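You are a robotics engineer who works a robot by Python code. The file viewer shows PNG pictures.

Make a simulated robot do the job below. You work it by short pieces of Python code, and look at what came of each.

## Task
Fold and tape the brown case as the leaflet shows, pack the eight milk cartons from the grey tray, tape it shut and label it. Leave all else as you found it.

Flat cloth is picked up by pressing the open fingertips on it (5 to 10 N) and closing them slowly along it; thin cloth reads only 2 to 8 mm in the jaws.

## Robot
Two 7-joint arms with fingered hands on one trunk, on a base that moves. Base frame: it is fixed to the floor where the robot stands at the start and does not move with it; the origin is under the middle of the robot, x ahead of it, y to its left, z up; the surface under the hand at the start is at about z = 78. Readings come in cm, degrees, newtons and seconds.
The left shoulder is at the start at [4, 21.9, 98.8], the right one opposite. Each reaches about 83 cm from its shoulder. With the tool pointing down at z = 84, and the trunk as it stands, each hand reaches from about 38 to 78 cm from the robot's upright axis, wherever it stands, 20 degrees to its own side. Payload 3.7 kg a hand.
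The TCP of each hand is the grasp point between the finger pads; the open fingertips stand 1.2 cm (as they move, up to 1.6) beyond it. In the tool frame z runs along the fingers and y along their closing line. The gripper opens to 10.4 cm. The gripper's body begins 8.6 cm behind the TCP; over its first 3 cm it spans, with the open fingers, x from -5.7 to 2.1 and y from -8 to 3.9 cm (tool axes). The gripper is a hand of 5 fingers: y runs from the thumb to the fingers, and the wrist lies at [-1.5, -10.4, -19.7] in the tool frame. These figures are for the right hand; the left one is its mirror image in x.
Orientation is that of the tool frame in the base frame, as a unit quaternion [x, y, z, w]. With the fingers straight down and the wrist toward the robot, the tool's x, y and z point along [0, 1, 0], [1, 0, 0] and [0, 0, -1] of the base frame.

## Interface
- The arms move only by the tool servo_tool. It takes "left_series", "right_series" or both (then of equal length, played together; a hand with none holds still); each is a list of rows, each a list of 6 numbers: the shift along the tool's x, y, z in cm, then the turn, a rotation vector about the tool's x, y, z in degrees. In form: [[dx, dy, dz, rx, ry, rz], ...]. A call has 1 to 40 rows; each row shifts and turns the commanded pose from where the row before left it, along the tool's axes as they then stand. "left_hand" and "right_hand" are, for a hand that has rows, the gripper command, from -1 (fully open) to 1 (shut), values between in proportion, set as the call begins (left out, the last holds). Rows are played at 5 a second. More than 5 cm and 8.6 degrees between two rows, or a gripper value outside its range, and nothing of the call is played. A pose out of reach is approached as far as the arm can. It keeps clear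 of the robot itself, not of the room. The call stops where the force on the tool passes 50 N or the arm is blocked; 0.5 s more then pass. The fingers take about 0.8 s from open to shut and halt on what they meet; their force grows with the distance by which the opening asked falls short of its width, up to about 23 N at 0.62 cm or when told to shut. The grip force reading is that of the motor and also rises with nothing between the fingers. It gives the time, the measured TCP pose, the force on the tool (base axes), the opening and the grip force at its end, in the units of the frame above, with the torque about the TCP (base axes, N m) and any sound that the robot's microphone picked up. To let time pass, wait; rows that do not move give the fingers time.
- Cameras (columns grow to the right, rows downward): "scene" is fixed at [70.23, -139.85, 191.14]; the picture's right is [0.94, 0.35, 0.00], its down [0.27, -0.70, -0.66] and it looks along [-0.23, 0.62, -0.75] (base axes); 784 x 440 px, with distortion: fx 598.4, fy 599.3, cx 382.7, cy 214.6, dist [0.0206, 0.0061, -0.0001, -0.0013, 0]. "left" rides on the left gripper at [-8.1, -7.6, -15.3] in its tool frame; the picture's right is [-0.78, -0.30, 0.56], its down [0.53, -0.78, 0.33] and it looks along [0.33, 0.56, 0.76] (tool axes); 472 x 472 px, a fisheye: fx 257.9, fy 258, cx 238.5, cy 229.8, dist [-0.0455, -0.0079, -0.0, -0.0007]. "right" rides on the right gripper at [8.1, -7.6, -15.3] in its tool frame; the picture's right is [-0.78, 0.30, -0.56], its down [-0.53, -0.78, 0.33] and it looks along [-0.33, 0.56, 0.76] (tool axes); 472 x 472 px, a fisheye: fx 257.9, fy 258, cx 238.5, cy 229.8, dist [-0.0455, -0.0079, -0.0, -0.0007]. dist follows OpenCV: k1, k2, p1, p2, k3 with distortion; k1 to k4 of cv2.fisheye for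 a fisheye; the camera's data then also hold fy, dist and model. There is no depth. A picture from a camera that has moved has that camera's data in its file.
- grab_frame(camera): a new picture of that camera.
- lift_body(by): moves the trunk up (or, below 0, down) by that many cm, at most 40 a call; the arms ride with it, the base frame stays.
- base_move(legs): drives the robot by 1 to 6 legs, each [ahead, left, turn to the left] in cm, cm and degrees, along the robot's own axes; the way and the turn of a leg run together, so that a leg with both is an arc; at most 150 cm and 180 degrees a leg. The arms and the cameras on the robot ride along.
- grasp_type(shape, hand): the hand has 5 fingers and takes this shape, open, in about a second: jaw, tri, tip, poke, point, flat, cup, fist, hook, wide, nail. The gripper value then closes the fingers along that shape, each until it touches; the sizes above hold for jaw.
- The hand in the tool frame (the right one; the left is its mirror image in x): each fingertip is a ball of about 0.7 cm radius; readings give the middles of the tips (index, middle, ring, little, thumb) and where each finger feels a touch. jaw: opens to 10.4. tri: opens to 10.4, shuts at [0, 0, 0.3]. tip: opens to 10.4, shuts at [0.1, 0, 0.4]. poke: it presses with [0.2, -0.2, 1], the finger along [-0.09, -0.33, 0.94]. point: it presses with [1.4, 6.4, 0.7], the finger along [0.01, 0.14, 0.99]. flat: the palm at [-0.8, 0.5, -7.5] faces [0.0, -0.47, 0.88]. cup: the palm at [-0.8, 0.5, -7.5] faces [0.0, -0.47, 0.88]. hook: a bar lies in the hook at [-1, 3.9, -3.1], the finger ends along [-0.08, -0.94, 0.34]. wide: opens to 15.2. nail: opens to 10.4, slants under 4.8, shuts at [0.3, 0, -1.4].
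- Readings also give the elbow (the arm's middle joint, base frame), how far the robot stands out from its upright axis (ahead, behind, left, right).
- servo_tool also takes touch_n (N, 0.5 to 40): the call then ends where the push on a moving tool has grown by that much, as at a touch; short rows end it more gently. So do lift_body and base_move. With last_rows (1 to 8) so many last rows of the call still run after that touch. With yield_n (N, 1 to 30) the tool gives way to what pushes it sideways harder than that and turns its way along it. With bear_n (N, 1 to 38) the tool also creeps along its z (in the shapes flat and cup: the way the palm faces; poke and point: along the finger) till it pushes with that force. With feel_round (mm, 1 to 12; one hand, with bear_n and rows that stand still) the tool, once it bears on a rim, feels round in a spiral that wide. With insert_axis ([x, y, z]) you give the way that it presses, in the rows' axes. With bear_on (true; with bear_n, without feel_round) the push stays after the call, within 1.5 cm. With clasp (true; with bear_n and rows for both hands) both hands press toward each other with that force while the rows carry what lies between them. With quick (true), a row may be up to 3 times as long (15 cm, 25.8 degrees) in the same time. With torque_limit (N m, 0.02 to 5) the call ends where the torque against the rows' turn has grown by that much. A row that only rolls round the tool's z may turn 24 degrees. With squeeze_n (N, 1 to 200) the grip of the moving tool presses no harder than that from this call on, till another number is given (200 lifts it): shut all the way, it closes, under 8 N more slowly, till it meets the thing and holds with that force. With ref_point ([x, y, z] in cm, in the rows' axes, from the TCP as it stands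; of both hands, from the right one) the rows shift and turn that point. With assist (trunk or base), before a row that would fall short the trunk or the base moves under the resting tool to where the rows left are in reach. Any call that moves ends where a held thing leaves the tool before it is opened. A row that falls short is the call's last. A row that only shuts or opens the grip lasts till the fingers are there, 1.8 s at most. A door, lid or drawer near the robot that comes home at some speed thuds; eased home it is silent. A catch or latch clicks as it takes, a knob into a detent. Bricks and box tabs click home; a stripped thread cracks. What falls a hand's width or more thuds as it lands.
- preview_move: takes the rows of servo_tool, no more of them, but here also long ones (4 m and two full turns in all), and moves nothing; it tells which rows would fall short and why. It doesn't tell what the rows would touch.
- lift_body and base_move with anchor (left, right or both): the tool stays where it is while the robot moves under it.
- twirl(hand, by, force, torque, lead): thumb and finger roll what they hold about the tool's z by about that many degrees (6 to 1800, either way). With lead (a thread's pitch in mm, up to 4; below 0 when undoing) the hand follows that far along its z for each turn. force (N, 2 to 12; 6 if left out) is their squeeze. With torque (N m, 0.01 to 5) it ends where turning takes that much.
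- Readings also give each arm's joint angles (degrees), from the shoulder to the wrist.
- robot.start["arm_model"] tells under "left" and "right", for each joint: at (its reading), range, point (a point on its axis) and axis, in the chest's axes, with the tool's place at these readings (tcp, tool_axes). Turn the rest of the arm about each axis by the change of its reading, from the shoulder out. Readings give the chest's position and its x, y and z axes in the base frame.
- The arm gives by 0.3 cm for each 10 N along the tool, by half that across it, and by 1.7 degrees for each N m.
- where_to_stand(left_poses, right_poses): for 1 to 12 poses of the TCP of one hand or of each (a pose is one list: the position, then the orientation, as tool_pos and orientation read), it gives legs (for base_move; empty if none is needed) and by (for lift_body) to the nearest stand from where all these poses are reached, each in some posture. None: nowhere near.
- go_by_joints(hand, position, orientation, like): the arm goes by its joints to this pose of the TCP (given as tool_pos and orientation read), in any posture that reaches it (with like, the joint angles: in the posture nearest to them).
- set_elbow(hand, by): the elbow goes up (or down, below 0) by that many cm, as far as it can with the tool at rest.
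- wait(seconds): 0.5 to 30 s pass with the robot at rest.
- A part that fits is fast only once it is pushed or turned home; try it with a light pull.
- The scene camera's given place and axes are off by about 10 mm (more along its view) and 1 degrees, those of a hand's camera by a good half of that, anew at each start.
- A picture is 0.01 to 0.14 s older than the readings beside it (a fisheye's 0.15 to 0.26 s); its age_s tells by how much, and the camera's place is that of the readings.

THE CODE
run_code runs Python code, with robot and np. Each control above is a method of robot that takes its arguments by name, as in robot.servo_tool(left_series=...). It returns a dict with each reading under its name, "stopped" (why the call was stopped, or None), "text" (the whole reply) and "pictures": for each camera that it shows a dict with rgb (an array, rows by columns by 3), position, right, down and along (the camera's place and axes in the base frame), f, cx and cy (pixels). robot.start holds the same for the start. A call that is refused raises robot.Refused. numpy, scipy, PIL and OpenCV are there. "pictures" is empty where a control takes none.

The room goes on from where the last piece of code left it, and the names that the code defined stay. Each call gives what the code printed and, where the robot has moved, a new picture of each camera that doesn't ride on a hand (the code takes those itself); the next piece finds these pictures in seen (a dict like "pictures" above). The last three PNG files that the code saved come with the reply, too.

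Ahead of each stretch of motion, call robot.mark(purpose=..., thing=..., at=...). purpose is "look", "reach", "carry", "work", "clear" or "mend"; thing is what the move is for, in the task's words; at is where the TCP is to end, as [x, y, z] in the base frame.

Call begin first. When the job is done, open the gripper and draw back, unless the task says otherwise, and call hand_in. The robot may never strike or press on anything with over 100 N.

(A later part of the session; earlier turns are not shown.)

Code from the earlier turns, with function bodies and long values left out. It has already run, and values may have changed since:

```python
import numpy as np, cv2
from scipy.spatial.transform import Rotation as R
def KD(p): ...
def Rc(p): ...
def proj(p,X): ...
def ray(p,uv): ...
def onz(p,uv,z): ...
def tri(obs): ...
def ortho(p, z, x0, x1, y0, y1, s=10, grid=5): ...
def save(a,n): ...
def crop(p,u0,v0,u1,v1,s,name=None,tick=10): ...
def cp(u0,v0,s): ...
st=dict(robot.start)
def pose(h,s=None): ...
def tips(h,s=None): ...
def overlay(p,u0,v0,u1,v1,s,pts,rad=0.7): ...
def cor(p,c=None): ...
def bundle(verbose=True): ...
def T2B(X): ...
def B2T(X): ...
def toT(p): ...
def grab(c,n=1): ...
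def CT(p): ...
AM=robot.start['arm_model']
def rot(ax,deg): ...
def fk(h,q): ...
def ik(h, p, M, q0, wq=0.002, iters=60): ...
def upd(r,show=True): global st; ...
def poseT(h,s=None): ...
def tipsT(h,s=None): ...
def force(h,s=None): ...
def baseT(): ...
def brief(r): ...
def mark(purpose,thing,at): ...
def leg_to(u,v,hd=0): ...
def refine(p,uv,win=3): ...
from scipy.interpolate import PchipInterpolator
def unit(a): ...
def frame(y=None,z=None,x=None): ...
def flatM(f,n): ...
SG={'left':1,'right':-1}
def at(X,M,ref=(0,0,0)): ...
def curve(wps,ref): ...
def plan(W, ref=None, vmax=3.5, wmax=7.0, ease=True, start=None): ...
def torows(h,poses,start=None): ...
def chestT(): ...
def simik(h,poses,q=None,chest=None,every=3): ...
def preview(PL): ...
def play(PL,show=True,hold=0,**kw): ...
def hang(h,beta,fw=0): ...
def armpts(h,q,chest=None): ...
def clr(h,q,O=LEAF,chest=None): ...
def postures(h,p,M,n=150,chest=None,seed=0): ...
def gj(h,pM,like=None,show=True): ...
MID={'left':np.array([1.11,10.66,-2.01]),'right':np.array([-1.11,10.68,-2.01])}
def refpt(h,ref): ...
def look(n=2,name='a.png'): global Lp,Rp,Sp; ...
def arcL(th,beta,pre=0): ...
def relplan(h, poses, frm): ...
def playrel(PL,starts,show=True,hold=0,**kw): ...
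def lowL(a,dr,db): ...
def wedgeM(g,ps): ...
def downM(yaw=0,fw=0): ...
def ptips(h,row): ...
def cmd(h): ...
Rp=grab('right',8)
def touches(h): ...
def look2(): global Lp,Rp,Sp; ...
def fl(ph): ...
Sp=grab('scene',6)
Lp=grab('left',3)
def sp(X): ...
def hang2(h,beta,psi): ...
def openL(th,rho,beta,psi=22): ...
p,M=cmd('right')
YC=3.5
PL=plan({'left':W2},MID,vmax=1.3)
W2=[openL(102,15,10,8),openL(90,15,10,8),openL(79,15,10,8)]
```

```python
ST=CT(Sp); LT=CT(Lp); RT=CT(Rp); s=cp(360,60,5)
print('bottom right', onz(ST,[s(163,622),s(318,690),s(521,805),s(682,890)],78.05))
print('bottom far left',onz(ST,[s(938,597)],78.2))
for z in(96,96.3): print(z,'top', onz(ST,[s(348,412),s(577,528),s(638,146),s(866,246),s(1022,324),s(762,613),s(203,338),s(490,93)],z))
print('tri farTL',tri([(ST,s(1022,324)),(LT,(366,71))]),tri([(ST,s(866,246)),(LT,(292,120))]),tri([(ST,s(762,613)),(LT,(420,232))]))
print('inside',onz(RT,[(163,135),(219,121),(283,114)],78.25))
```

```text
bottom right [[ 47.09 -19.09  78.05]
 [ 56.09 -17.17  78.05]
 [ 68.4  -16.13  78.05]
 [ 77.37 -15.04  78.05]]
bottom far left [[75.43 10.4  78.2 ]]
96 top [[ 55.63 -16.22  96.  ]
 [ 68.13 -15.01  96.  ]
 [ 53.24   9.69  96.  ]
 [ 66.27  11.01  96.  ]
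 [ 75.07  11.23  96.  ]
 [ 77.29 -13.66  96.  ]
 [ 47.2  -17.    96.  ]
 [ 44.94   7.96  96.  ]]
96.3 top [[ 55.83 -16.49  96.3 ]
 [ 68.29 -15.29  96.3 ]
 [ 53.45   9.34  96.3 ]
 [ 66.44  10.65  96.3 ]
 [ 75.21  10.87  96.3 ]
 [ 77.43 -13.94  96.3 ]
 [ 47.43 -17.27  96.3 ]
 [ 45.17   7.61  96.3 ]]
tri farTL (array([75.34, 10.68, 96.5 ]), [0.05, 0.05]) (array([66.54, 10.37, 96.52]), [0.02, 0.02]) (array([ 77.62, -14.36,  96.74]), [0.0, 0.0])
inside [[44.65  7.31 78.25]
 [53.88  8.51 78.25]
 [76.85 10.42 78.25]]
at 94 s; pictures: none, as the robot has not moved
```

```python
from scipy.spatial import cKDTree
def boxpts(c,sz,M=np.eye(3),d=1.):
    g=[np.linspace(-s/2,s/2,max(2,int(s/d)+1)) for s in sz]; X=np.stack(np.meshgrid(*g),-1).reshape(-1,3)
    X=X[(np.abs(np.abs(X)-np.array(sz)/2)<1e-6).any(1)]; return X@M.T+np.array(c)
def tubepts(c,M,ext=(9,9)):
    # M columns: tube axis, long direction, short direction
    out=[]
    for t in np.arange(-6.5-ext[0],6.6+ext[1],1.):
        for s in(-1,1):
            out+=[[t,y,s*9.2] for y in np.linspace(-13.1,13.1,27)]+[[t,s*13.1,z] for z in np.linspace(-9.2,9.2,19)]
    return np.array(out)@M.T+np.array(c)
LEAF=np.array([[41.6+(56.5-41.6)*s,v,104-26*s] for s in np.linspace(0,1,30) for v in np.linspace(-46.3,-88,42)]+[[41.6-4*s,v,104-26*s] for s in np.linspace(0,1,26) for v in np.linspace(-46.3,-88,42)])
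DISP=np.vstack([boxpts([48.5,-37.3,81.7],[11,12,7.3]),boxpts([51.4,-37.4,85.5],[12,8,.1])])
CART=[(99.6,-15.8,-5),(92.2,-19.3,90),(96.6,-24,90),(98.5,-31.8,5),(99.8,-39.4,0),(84.4,-20.9,25),(86.4,-31.4,90),(86.4,-38.8,88)]
CARTP=np.vstack([boxpts([u,v,83.5],[4.1,6.3,10.6],rot([0,0,1],a)) for u,v,a in CART]+[boxpts([91.6,-27.8,79.5],[22,33,3])])
def handpts(h,p,M,shape='flat',gap=10.4):
    m=-SG[h]; S=[]
    def seg(a,b,r0,r1,n=4):
        for s in np.linspace(0,1,n): S.append((np.array(a)*(1-s)+np.array(b)*s,r0*(1-s)+r1*s))
    mcp=[(1.2,2.2,-8.2),(-.9,2.4,-8.2),(-2.8,2.1,-8.3),(-4.5,1.6,-8.6)]
    if shape=='flat':
        T=[(1.1,9.45,-2.12),(-1.11,10.68,-2.01),(-3.28,9.73,-2.35),(-5.43,7.3,-3.3)]
        for a,b in zip(mcp,T): seg(a,b,1.3,.75,6)
        seg((2,-3,-10.5),(4.08,5.58,-4.7),1.8,.8,6)
    else:
        g=gap/2+.7
        T=[(.6,g,.35),(-1.1,g,.4),(-2.8,g,0),(-4.3,g,-1.7)]
        for a,b in zip(mcp,T): k=np.array([b[0],3.1+.55*g,b[2]-4]); seg(a,k,1.2,1.,3); seg(k,b,1.,.75,4)
        seg((.5,-2.5,-10),(.2,-2-.45*g,-4.5),1.9,1.2,4); seg((.2,-2-.45*g,-4.5),(0,-g,.2),1.2,.8,4)
    for x in(.3,-1.6,-3.5): seg((x,1.3,-9),(x*.6-.6,-4,-13),2.,2.6,4)
    seg((-1.5,-5.5,-13.5),(-1.5,-10.4,-19.7),3.8,4.5,3); seg((2,-7,-15),(8.1,-7.9,-15.8),1.,2.2,3)
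    return np.array([p+M@(x*[m,1,1]) for x,r_ in S]),np.array([r_ for x,r_ in S])
def check(h,poses,obs,shape='flat',gap=10.4,q=None,chest=None,verbose=True):
    c,C=chest or chestT(); q=np.array(st[h+'_joint angles']) if q is None else q; T={k:cKDTree(v) for k,v in obs.items()}; best={}; emax=0; rg=np.array(AM[h]['range']); mg=999
    for i,(p,M) in enumerate(poses):
        q,e,pts=ik(h,C.T@(p-c),C.T@M,q); emax=max(emax,e); W=pts@C.T+c; mg=min(mg,np.minimum(q-rg[:,0],rg[:,1]-q).min())
        X,rr=handpts(h,p,M,shape,gap)
        A=np.array([W[1]+(W[3]-W[1])*s for s in(.5,.75,1)]+[W[3]+(W[5]-W[3])*s for s in(.2,.4,.6,.8)]); ra=np.array([5,5,6.5,4.8,4.5,4.5,4.5])
        for nm,(Y,r_) in(('hand',(X,rr)),('arm',(A,ra))):
            for k,t in T.items():
                d=(t.query(Y)[0]-r_).min()
                if d<best.get((nm,k),(99,))[0]: best[(nm,k)]=(round(d,1),i)
            on=(Y[:,0]>32)&(Y[:,1]<27.5)
            if on.any():
                d=(Y[on,2]-78-r_[on]).min()
                if d<best.get((nm,'table'),(99,))[0]: best[(nm,'table')]=(round(d,1),i)
    if verbose: print(h,'n',len(poses),'ik err %.1f'%emax,'margin %.0f'%mg,'q',q.round().astype(int),'el',W[3].round(),{a+'-'+b:(float(v[0]),v[1]) for (a,b),v in best.items() if v[0]<6})
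    return q
CC=np.array([61.05,-3.35,87.2]); MC=rot([0,0,1],5.3)
OBS={'leaf':LEAF,'disp':DISP,'cart':CARTP,'case':np.vstack([tubepts(CC,MC),boxpts([47.2,-19,87.2],[.2,.4,18])])}
def claspP(h,c,Mc,half,fdir,df=0,dx=0,delta=3):
    # Mc column 1: clasp axis (toward the left hand); fdir: finger direction; the palm's point f=4 goes to the wall's middle
    s=SG[h]; n=-s*Mc[:,1]; f=unit(fdir-np.dot(fdir,n)*n); dl=np.radians(delta)
    M=flatM(np.cos(dl)*f-np.sin(dl)*n,np.cos(dl)*n+np.sin(dl)*f)
    ref=np.array([s*.7,0,0])+4*np.array([0,.882,.471])+(-5.75)*np.array([0,-.471,.882])
    return at(c-n*half+df*f+dx*np.cross(f,Mc[:,1]),M,ref)
dn=np.array([0,0,-1.]); p,M=cmd('right'); pl,Ml=cmd('left')
WR=[(p+[-2,0,2.2],M),at([43.5,-4.5,81.5],wedgeM(30,38),MID['right']),at([40,-14,83],rot([0,0,1],60)@wedgeM(60,5),MID['right']),at([41,-24,84],hang('right',3),MID['right']),claspP('right',CC+[-7,0,0],MC,19.5,dn),claspP('right',CC,MC,14.8,dn)]
WL=[(pl+[0,.3,-.3],Ml),(pl+[.3,.6,-.8],Ml),(pl+[1,1.2,-2],Ml),claspP('left',CC+[-1.5,0,4.5],MC,16.5,dn),claspP('left',CC+[-.5,0,1.5],MC,15.5,dn),claspP('left',CC,MC,14.8,dn)]
PL=plan({'left':WL,'right':WR},MID)
for h in PL: check(h,PL[h][3:],OBS)
simik('right',PL['right'],every=4); preview(PL)
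```

```text
left n 38 ik err 0.0 margin 26 q [ 76  28 -77  82  90 -77 143] el [ 38.  37. 108.] {'hand-case': (1.5, 0), 'hand-table': (4.0, 37)}
right n 38 ik err 0.6 margin 0 q [ 109   39 -131   82  133  -55  110] el [ 40. -38. 122.] {'hand-case': (1.5, 37), 'hand-table': (2.2, 0)}
right 0 [  57   49 -112  129  -14  -58   98] err 0.0 el [ 34. -43. 102.] wr [ 31. -15.  92.]
right 4 [  74   70 -124  144    9  -38   80] err 0.3 el [ 28. -50. 110.] wr [ 29. -23.  98.]
right 8 [ 117   67 -147  144   66  -43   32] err 0.0 el [ 29. -49. 120.] wr [ 34. -24. 106.]
right 12 [ 128   68 -147  139   90  -61   12] err 0.0 el [ 27. -50. 121.] wr [ 38. -25. 109.]
right 16 [ 130   75 -147  137   97  -65   31] err 0.0 el [ 24. -51. 120.] wr [ 38. -27. 110.]
right 20 [ 132   78 -147  136  103  -65   53] err 0.0 el [ 23. -52. 119.] wr [ 39. -29. 110.]
right 24 [ 133   80 -147  135  107  -63   76] err 0.0 el [ 22. -52. 118.] wr [ 39. -30. 110.]
right 28 [ 134   82 -147  133  109  -60  101] err 0.0 el [ 21. -52. 117.] wr [ 40. -31. 110.]
right 32 [ 134   83 -147  132  108  -56  127] err 0.0 el [ 21. -52. 117.] wr [ 40. -31. 110.]
right 36 [ 120   56 -139  105  123  -51  117] err 0.0 el [ 33. -45. 123.] wr [ 53. -29. 110.]
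right 40 [ 109   39 -131   82  133  -55  110] err 0.0 el [ 40. -38. 122.] wr [ 62. -24. 110.]
right hand would fall short: row 5, 6, 8 (row 5: joint 4 at its end (1 is at the shoulder); short by 0.9 cm and 2.0 degrees; another posture of the arm reaches the last pose; with assist the robot looks for a place from which the rows are in reach)
left fingertips at the last pose, as now bent (base frame): [[61.5, -12.0, 84.1], [59.2, -11.8, 83.2], [57.2, -10.6, 84.0], [55.1, -10.0, 86.5], [64.2, -12.8, 88.7]]
right fingertips at the last pose, as now bent (base frame): [[50.9, -43.0, 83.9], [48.7, -42.4, 82.7], [46.6, -41.6, 83.7], [44.6, -40.9, 86.2], [53.8, -43.7, 88.5]]
at 94 s; pictures: scene
```

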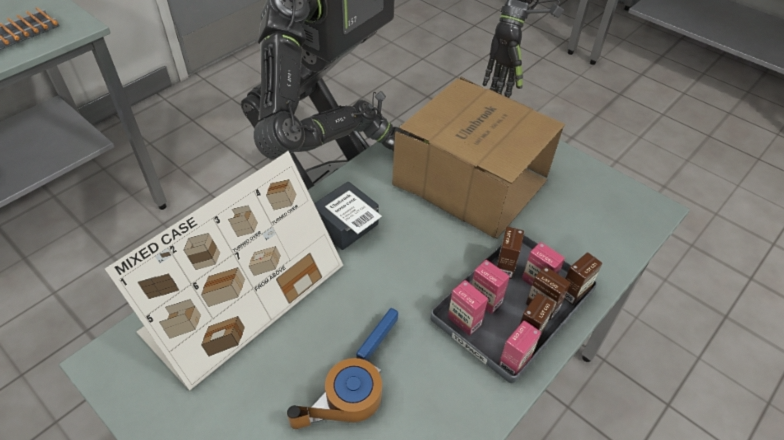

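```python
def slerp(A,B,s): return A@R.from_rotvec(s*R.from_matrix(A.T@B).as_rotvec()).as_matrix()
Me=claspP('right',CC,MC,14.8,dn)[1]
WR=[at([51,-3,80.2],slerp(M,Me,.06),MID['right']),at([45.5,-6.5,80.6],slerp(M,Me,.35),MID['right']),at([41.5,-14,81.5],slerp(M,Me,.7),MID['right']),at([41.5,-22.8,82.5],slerp(M,Me,.95),MID['right']),claspP('right',CC+[-9,0,0],MC,19.3,dn),claspP('right',CC,MC,14.8,dn)]
PL=plan({'left':WL,'right':WR},MID)
for h in PL: check(h,PL[h][3:],OBS)
simik('right',PL['right'],every=4); preview(PL)
```

```text
left n 22 ik err 0.0 margin 25 q [ 76  28 -77  82  90 -77 143] el [ 38.  37. 108.] {'hand-case': (1.5, 0), 'hand-table': (4.0, 21)}
right n 22 ik err 2.3 margin 0 q [  49   26  -23   82   63 -110  118] el [ 37. -33.  97.] {'hand-case': (0.8, 12), 'hand-table': (1.3, 0), 'arm-leaf': (2.4, 0)}
right 0 [  56   49 -111  129  -13  -59  100] err 0.0 el [ 33. -43. 102.] wr [ 31. -15.  92.]
right 4 [  52   45 -103  143    3  -81  114] err 0.0 el [ 34. -41. 100.] wr [ 27. -13.  98.]
right 8 [ 46  42 -82 144  30 -92 126] err 1.9 el [ 33. -40.  98.] wr [ 30. -11. 103.]
right 12 [  17   32  -32  144   47 -114  120] err 1.6 el [ 25. -37.  89.] wr [ 34. -15. 107.]
right 16 [  13   40   -6  137   71 -115  132] err 0.0 el [ 22. -41.  91.] wr [ 39. -25. 110.]
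right 20 [  32   37  -13  106   71 -114  125] err 0.0 el [ 30. -39.  94.] wr [ 53. -28. 110.]
right 24 [  49   26  -23   82   63 -110  118] err 0.0 el [ 37. -33.  97.] wr [ 62. -24. 110.]
right hand would fall short: row 7, 8, 9, 10, 11, 12 (row 7: joint 4 at its end (1 is at the shoulder); short by 1.1 cm and 6.0 degrees; another posture of the arm reaches the last pose; with assist the robot looks for a place from which the rows are in reach)
left fingertips at the last pose, as now bent (base frame): [[61.6, -12.1, 83.9], [59.2, -12.0, 83.0], [57.3, -10.7, 83.8], [55.1, -10.1, 86.3], [64.2, -13.0, 88.4]]
right fingertips at the last pose, as now bent (base frame): [[52.1, -42.4, 84.0], [49.8, -41.9, 82.8], [47.8, -41.1, 83.7], [45.7, -40.3, 86.2], [54.9, -43.1, 88.5]]
at 94 s; pictures: scene
```

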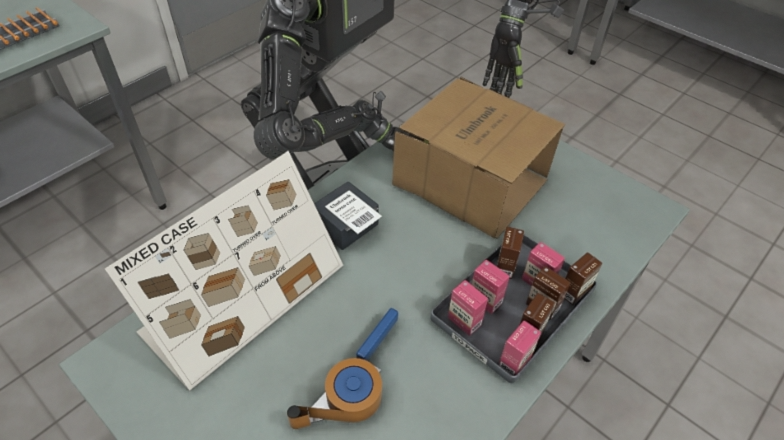

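```python
mark('reach','brown case',poseT('right')[0])
r=upd(robot.lift_body(by=8,anchor='both'))
print(chestT()[0],st['trunk travel left (down, up)'])
p,M=cmd('right'); pl,Ml=cmd('left')
WR=[at([51.5,-3,80.2],slerp(M,Me,.06),MID['right']),at([46.5,-7,80.6],slerp(M,Me,.3),MID['right']),at([42,-15,81],slerp(M,Me,.6),MID['right']),at([41.5,-23.3,82],slerp(M,Me,.9),MID['right']),claspP('right',CC+[-9,0,0],MC,19.3,dn),claspP('right',CC,MC,14.8,dn)]
PL=plan({'left':WL,'right':WR},MID)
for h in PL: check(h,PL[h][2:],OBS)
simik('right',PL['right'],every=4); preview(PL)
```

```text
t 95.7 stopped: None
  left p [ 56.29   6.07 102.41] y [ 0.1   0.32 -0.94] z [ 0.13 -0.94 -0.31] F [-0.97 -1.06  0.2 ] T [ 0.02 -0.    0.  ] gap 9.6 gf 0.0 q [ 70  42 -72 103  89 -64 144] el [ 33.  44. 115.]
  right p [43.94 -5.16 74.35] y [0.87 0.42 0.27] z [ 0.18  0.24 -0.95] F [ 1.73 -1.55  8.8 ] T [ 0.13 -0.74 -0.14] gap 9.6 gf 0.0 q [  48   43 -112  111  -28  -51  108] el [ 32. -41. 105.]
  | right_touch: [-, [-1.18, 10.45, -1.45], [-3.3, 9.64, -2.05], -, -]
  | stops so far: 1
[  7.97  -0.01 122.63] [-46.6, 0.6]
left n 23 ik err 0.0 margin 29 q [ 69  26 -80  78  86 -70 138] el [ 37.  37. 112.] {'hand-case': (1.4, 0), 'hand-table': (4.0, 22)}
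right n 23 ik err 0.0 margin 2 q [ 67  43 -76  77  93 -73 118] el [ 38. -40. 113.] {'hand-case': (1.3, 0), 'hand-table': (1.3, 0), 'arm-leaf': (4.7, 0)}
right 0 [  48   44 -112  115  -23  -53  107] err 0.0 el [ 33. -41. 106.] wr [ 31. -15.  92.]
right 4 [  45   45 -106  130   -8  -69  116] err 0.0 el [ 31. -41. 106.] wr [ 27. -13.  98.]
right 8 [ 43  51 -98 139  10 -76 131] err 0.0 el [ 30. -44. 107.] wr [ 27. -15. 103.]
right 12 [ 47  64 -88 141  38 -67 139] err 0.0 el [ 27. -48. 112.] wr [ 32. -20. 107.]
right 16 [ 54  75 -81 131  73 -59 135] err 0.0 el [ 24. -51. 117.] wr [ 39. -26. 109.]
right 20 [ 62  61 -76 101  93 -68 124] err 0.0 el [ 31. -47. 115.] wr [ 53. -28. 110.]
right 24 [ 67  43 -76  77  94 -73 118] err 0.0 el [ 38. -40. 114.] wr [ 62. -24. 110.]
every row is in reach
left fingertips at the last pose, as now bent (base frame): [[61.6, -12.1, 83.9], [59.3, -11.8, 82.8], [57.3, -10.7, 83.8], [55.2, -10.1, 86.3], [64.2, -13.0, 88.4]]
right fingertips at the last pose, as now bent (base frame): [[52.1, -42.4, 84.0], [49.8, -41.8, 82.9], [47.8, -41.0, 83.8], [45.7, -40.3, 86.2], [54.9, -43.1, 88.5]]
at 96 s; pictures: scene
```

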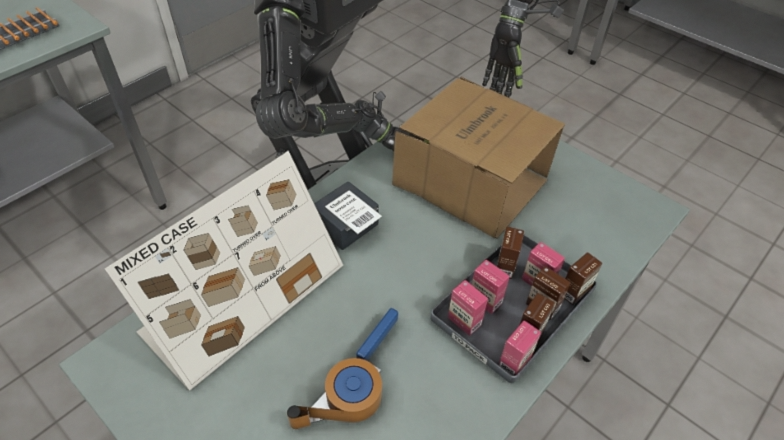

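```python
WR2=[(p+[0,0,1.3],M)]+WR; WL2=[(pl+[0,.1,-.1],Ml)]+WL
PL=plan({'left':WL2,'right':WR2},MID,vmax=3.)
mark('reach','brown case',WR[-1][0])
r=play(PL)
print(tipsT('left'),tipsT('right'))
look(2); crop(Sp,360,60,610,260,5,'b.png');
```

```text
t 101.4 stopped: None
  left p [60.9   5.37 90.77] y [-0.05  0.52 -0.86] z [ 0.08 -0.85 -0.52] F [-0.19  0.46 -0.3 ] T [-0.05  0.02  0.  ] gap 9.6 gf 0.1 q [ 68  27 -79  78  85 -70 139] el [ 37.  37. 112.]
  right p [ 62.59 -12.01  90.99] y [ 0.05 -0.51 -0.86] z [-0.08  0.85 -0.52] F [ 0.15  0.17 -0.4 ] T [-0.04 -0.01  0.01] gap 9.6 gf 0.0 q [ 66  42 -74  77  92 -74 118] el [ 38. -40. 113.]
  | left joints allow a turn about the tool's z of: [190.0, -70.0]
  | right joints allow a turn about the tool's z of: [60.0, -70.0]
  | stops so far: 1
[[61.48 12.39 83.75]
 [59.16 11.78 82.77]
 [56.98 12.03 83.68]
 [54.78 11.79 86.23]
 [64.26 12.66 88.37]] [[ 64.45 -18.98  84.03]
 [ 62.18 -19.24  82.88]
 [ 60.04 -18.89  83.89]
 [ 57.73 -19.53  86.34]
 [ 67.35 -18.53  88.59]]
at 101 s; pictures: scene, a.png, b.png
```

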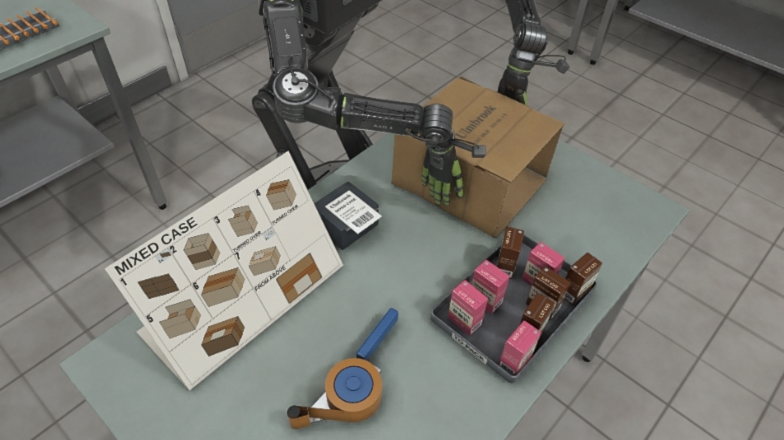

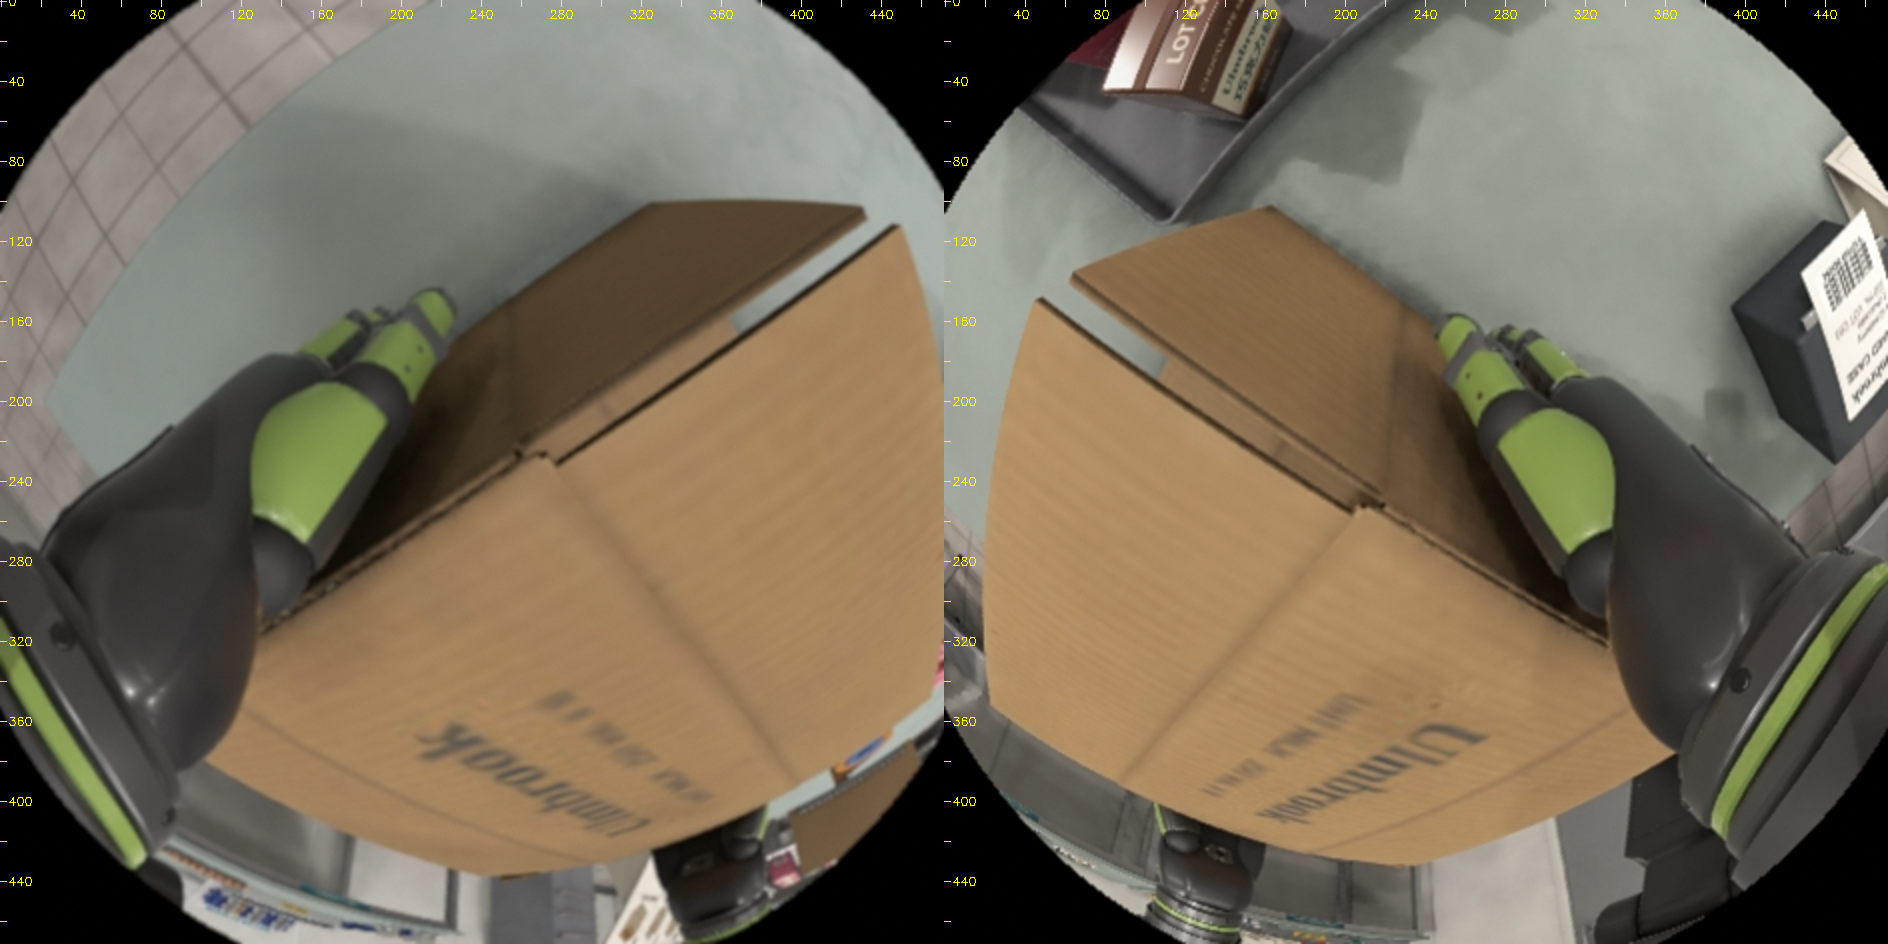

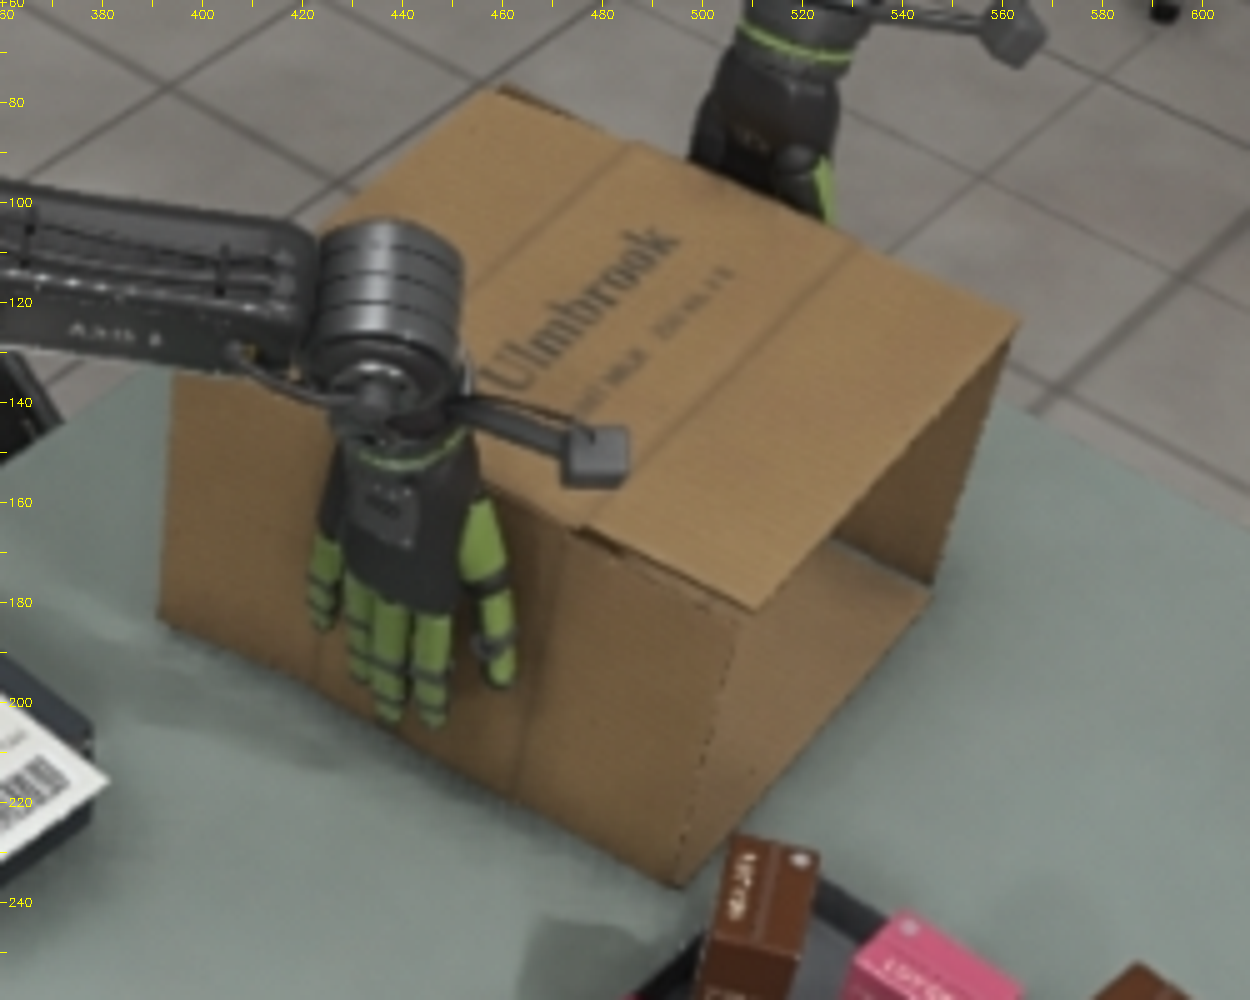

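```python
CC=np.array([60.9,-3.35,87.2])
W={h:[claspP(h,CC,MC,12.3,dn)] for h in('left','right')}
mark('reach','brown case',W['right'][0][0])
r=play(plan(W,vmax=.3,ease=False),touch_n=3.5)
print(touches('left'),touches('right'))
def rigid(path,c0):
    # path: [(centre, turn)]; both hands ride on it from their commanded poses
    return {h:[(c+Q@(cmd(h)[0]-c0),Q@cmd(h)[1]) for c,Q in path] for h in('left','right')}
def smooth(n):
    w=np.ones(n); w[0]=.4; w[1]=.8; w[-1]=.3; w[-2]=.7; return np.cumsum(w)/w.sum()
def keyed(K,n):
    K=np.array(K,float); return PchipInterpolator(K[:,0],K[:,1:])(smooth(n)*K[-1,0])
K=keyed([[0,*CC,0,0],[.15,60.7,-3,91,4,0],[.3,60.5,-2,95.5,17,-1],[.5,60.2,-.5,98,42,-3],[.7,60,.6,98,68,-4.5],[.88,60,1,96.2,87,-5.3],[1,60,1,94.8,90,-5.3]],24)
path=[(k[:3],rot([0,0,1],k[4])@rot(-MC[:,1],k[3])) for k in K]
PL=rigid(path,CC)
print('lowest',[round(float(tubepts(c,Q@MC)[:,2].min()),1) for c,Q in path])
for h in PL: check(h,PL[h],{k:OBS[k] for k in('leaf','disp','cart')})
preview(PL)
```

```text
t 103.2 stopped: stopped in row 7 (right hand): the force on the tool changed by as much as was asked; the commanded pose now lies on the row's line, as far along as the tool got
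  left p [60.88  4.4  90.74] y [-0.05  0.51 -0.86] z [ 0.08 -0.85 -0.51] F [-1.02  0.88  0.  ] T [-0.05  0.02  0.02] gap 9.6 gf 0.1 q [ 68  25 -79  78  84 -70 140] el [ 37.  36. 113.]
  right p [ 62.17 -10.94  90.81] y [ 0.05 -0.51 -0.86] z [-0.08  0.85 -0.52] F [ 0.94 -1.99 -0.1 ] T [-0.04 -0.07  0.05] gap 9.6 gf 0.2 q [ 66  42 -74  78  91 -74 120] el [ 38. -40. 113.]
  | left_touch: [-, -, -, -, [-1.5, -1.73, -7.67]]
  | right_touch: [-, -, [-3.24, 9.16, -1.39], -, -]
  | left joints allow a turn about the tool's z of: [190.0, -70.0]
  | right joints allow a turn about the tool's z of: [60.0, -70.0]
  | stops so far: 1
  | stopped in row 7 (right hand): the force on the tool changed by as much as was asked; the commanded pose now lies on the row's line, as far along as the tool got
[None, None, None, None, array([61.86, 10.2 , 96.17])] [None, None, array([ 59.48, -17.14,  83.69]), None, None]
lowest [78.4, 79.1, 79.9, 80.6, 81.4, 81.9, 82.2, 82.1, 81.8, 81.6, 81.2, 80.7, 80.3, 80.0, 80.0, 80.1, 80.3, 80.4, 80.4, 80.3, 80.1, 79.8, 79.5, 79.3]
left n 24 ik err 0.0 margin 0 q [  5  29 -38 107 -57 -15 172] el [13. 37. 95.] {'hand-table': (4.5, 0)}
right n 24 ik err 0.0 margin 0 q [ -5  29 -28 112 -60 -17 172] el [ 14. -36.  95.] {'hand-table': (4.4, 0), 'arm-leaf': (5.6, 0)}
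every row is in reach
left fingertips at the last pose, as now bent (base frame): [[64.4, -10.0, 96.8], [65.3, -10.7, 94.5], [64.5, -9.9, 92.3], [62.2, -9.1, 90.1], [60.1, -8.3, 99.8]]
right fingertips at the last pose, as now bent (base frame): [[53.0, -37.1, 96.8], [54.0, -37.6, 94.5], [53.4, -36.4, 92.4], [51.0, -36.1, 90.1], [49.0, -35.2, 99.7]]
at 103 s; pictures: scene
```

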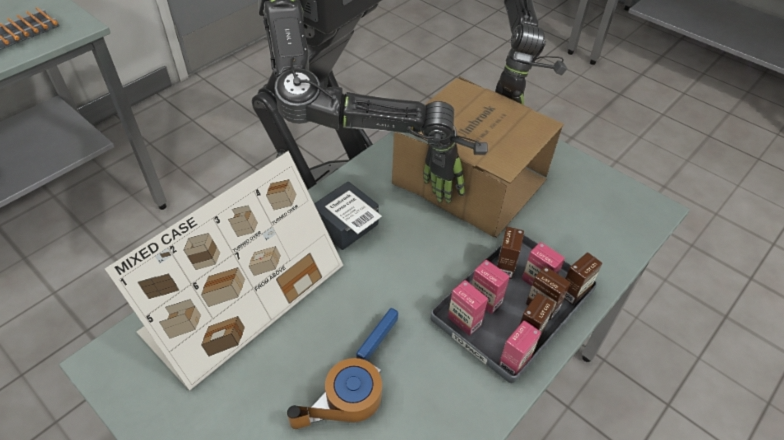

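```python
Z=[[0.]*6]*5
r=upd(robot.servo_tool(left_series=Z,right_series=Z,bear_n=4,clasp=True))
print(touches('left'),touches('right'),cmd('left')[0],cmd('right')[0])
```

```text
t 104.8 stopped: None
  left p [60.93  4.19 90.83] y [-0.05  0.51 -0.86] z [ 0.08 -0.85 -0.51] F [-0.7  3.5  0.9] T [-0.16 -0.    0.08] gap 9.6 gf 0.2 q [ 68  25 -79  78  84 -69 140] el [ 37.  36. 112.]
  right p [ 62.45 -10.97  90.87] y [ 0.05 -0.52 -0.86] z [-0.08  0.85 -0.52] F [ 0.13 -4.72 -0.9 ] T [ 0.04 -0.02 -0.05] gap 9.6 gf 0.1 q [ 66  42 -74  78  91 -74 120] el [ 38. -40. 113.]
  | left_mean force: [1.02, 3.14, -0.26]
  | left_touch: [-, -, -, -, [-1.84, -1.08, -7.35]]
  | right_mean force: [-0.81, -3.02, -0.12]
  | right_touch: [-, -, [-3.22, 9.01, -1.42], -, [1.75, -0.59, -7.11]]
  | left joints allow a turn about the tool's z of: [190.0, -70.0]
  | right joints allow a turn about the tool's z of: [60.0, -70.0]
  | stops so far: 1
[None, None, None, None, array([62.21, 10.08, 95.54])] [None, None, array([ 59.76, -17.11,  83.9 ]), None, array([ 64.72, -16.57,  95.05])] [60.92  4.08 90.87] [ 62.36 -10.62  90.9 ]
at 105 s; pictures: scene
```

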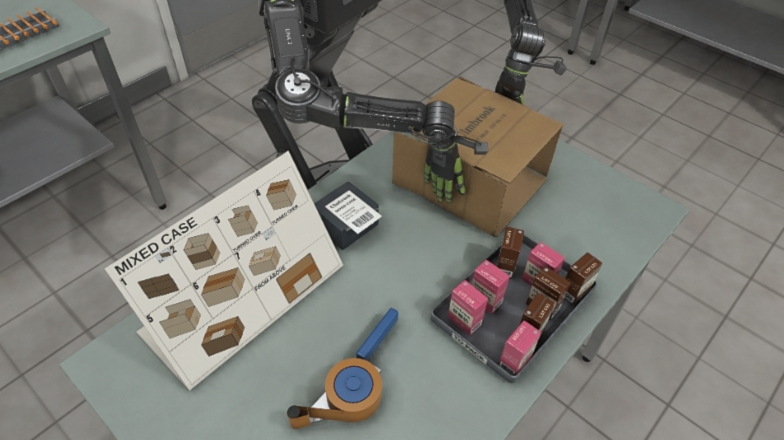

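```python
TH_={'left':np.array([-1.8,-.9,-7.25]),'right':np.array([1.8,-.9,-7.25])}
def tipin(h,pM,deg):
    p,M=pM; X=p+M@TH_[h]; M2=M@rot([1,0,0],deg); return at(X,M2,TH_[h])
B={'left':tipin('left',cmd('left'),3.5),'right':tipin('right',cmd('right'),1.5)}
print([ (B[h][0]+B[h][1]@MID[h]-cmd(h)[0]-cmd(h)[1]@MID[h]) for h in B])
PL={h:[tipin(h,cmd(h),d*s) for s in(.5,1,1)] for h,d in(('left',3.5),('right',1.5))}
mark('carry','brown case',[63,-7,94])
r=play(PL,bear_n=5,clasp=True)
print(touches('left'),touches('right'))
```

```text
[array([ 0.07, -0.77, -0.07]), array([-0.03,  0.33, -0.03])]
t 106.0 stopped: None
  left p [60.93  4.06 91.05] y [-0.05  0.46 -0.89] z [ 0.09 -0.88 -0.47] F [-0.64  3.85 -1.1 ] T [-0.13 -0.01  0.08] gap 9.6 gf 0.0 q [ 67  26 -78  78  86 -68 138] el [ 36.  36. 112.]
  right p [ 62.53 -10.74  90.97] y [ 0.04 -0.49 -0.87] z [-0.08  0.86 -0.5 ] F [ 1.06 -4.87  0.1 ] T [ 0.16  0.04 -0.06] gap 9.6 gf 0.0 q [ 65  42 -74  78  92 -73 119] el [ 38. -40. 113.]
  | left_touch: [-, [0.95, 10.19, -1.2], -, -, [-2.29, -0.2, -6.9]]
  | right_touch: [-, -, -, -, [2.15, -0.01, -6.69]]
  | left joints allow a turn about the tool's z of: [190.0, -60.0]
  | right joints allow a turn about the tool's z of: [60.0, -70.0]
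  | stops so far: 1
[None, array([59.42,  9.74, 82.59]), None, None, array([62.63, 10.27, 94.44])] [None, None, None, None, array([ 65.22, -16.32,  94.29])]
at 106 s; pictures: scene
```

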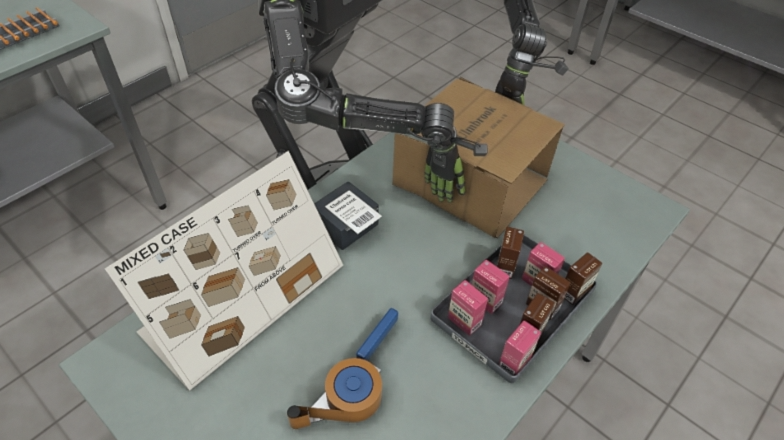

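```python
PL={h:[tipin(h,cmd(h),d*s) for s in(.5,1,1,1)] for h,d in(('left',2.),('right',3.))}
r=play(PL,bear_n=5,clasp=True)
print(touches('left'),touches('right'))
```

```text
t 107.4 stopped: None
  left p [60.9   3.85 91.38] y [-0.04  0.44 -0.9 ] z [ 0.08 -0.89 -0.44] F [-0.78  4.98 -1.2 ] T [0.08 0.07 0.12] gap 0.0 gf 0.1 q [ 66  26 -77  78  87 -67 137] el [ 36.  36. 112.]
  right p [ 62.59 -10.63  91.32] y [ 0.04 -0.46 -0.89] z [-0.08  0.88 -0.46] F [ 0.16 -5.57 -1.5 ] T [-0.06 -0.06 -0.07] gap 0.02 gf 0.1 q [ 64  42 -72  78  94 -72 118] el [ 38. -40. 113.]
  | left_mean force: [1.55, 5.41, -0.36]
  | left_touch: [[-1.24, 9.31, -1.98], [1.09, 10.27, -1.64], -, [5.53, 7.24, -3.15], [-2.66, 0.42, -6.58]]
  | right_mean force: [-1.48, -5.26, -0.87]
  | right_touch: [[1.09, 9.36, -2.02], [-1.11, 10.39, -1.49], [-3.32, 9.51, -1.85], -, [2.48, 0.38, -6.5]]
  | left joints allow a turn about the tool's z of: [190.0, -60.0]
  | right joints allow a turn about the tool's z of: [60.0, -70.0]
  | stops so far: 1
[array([61.56,  9.84, 83.91]), array([59.23,  9.73, 82.9 ]), None, array([54.82,  9.33, 86.29]), array([62.98, 10.16, 93.91])] [array([ 64.2 , -16.6 ,  83.93]), array([ 62.01, -16.8 ,  82.78]), array([ 59.8 , -16.92,  83.73]), None, array([ 65.6 , -16.33,  93.96])]
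at 107 s; pictures: scene
```

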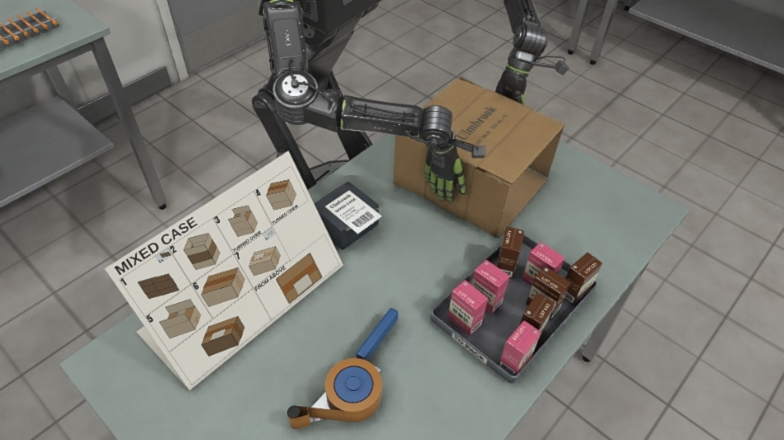

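```python
PL=rigid(path,CC); preview(PL)
mark('carry','brown case',PL['right'][-1][0])
r=play(PL,bear_n=5,clasp=True)
print(touches('left'),touches('right'))
look(2); crop(Sp,360,20,610,250,5,'b.png');
```

```text
every row is in reach
left fingertips at the last pose, as now bent (base frame): [[64.1, -11.1, 96.7], [65.0, -11.4, 94.4], [64.3, -11.0, 92.2], [61.8, -10.1, 90.0], [59.9, -9.1, 99.6]]
right fingertips at the last pose, as now bent (base frame): [[53.6, -36.2, 96.7], [54.6, -36.6, 94.5], [53.7, -36.2, 92.3], [51.4, -35.3, 90.1], [49.3, -34.6, 99.7]]
t 112.7 stopped: None
  left p [55.68  8.41 95.46] y [ 0.9   0.44 -0.01] z [ 0.44 -0.9   0.  ] F [-0.92  4.28 -1.6 ] T [-0.05  0.04  0.16] gap 9.61 gf 0.0 q [  5  31 -36 106 -56  -8 174] el [13. 37. 96.]
  right p [55.92 -6.29 95.49] y [ 0.89 -0.46 -0.  ] z [ 0.46  0.89 -0.  ] F [-0.17 -3.22 -1.  ] T [ 0.07  0.03 -0.22] gap 9.62 gf 0.0 q [ -4  31 -29 112 -59 -14 173] el [ 14. -37.  95.]
  | left_touch: [[-1.15, 9.27, -2.05], [1.1, 10.41, -1.43], [3.29, 9.46, -1.87], -, [-2.4, 0.4, -6.52]]
  | right_touch: [-, [-1.15, 10.43, -1.51], -, -, [2.4, 0.45, -6.47]]
  | left joints allow a turn about the tool's z of: [360.0, -190.0]
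  | right joints allow a turn about the tool's z of: [190.0, 0.0]
  | stops so far: 1
[array([63.11, 14.33, 96.56]), array([64.4 , 14.26, 94.3 ]), array([63.34, 14.23, 92.12]), None, array([53.18, 14.45, 97.84])] [None, array([ 64.49, -12.41,  94.31]), None, None, array([ 53.36, -12.25,  97.89])]
at 113 s; pictures: scene, a.png, b.png
```

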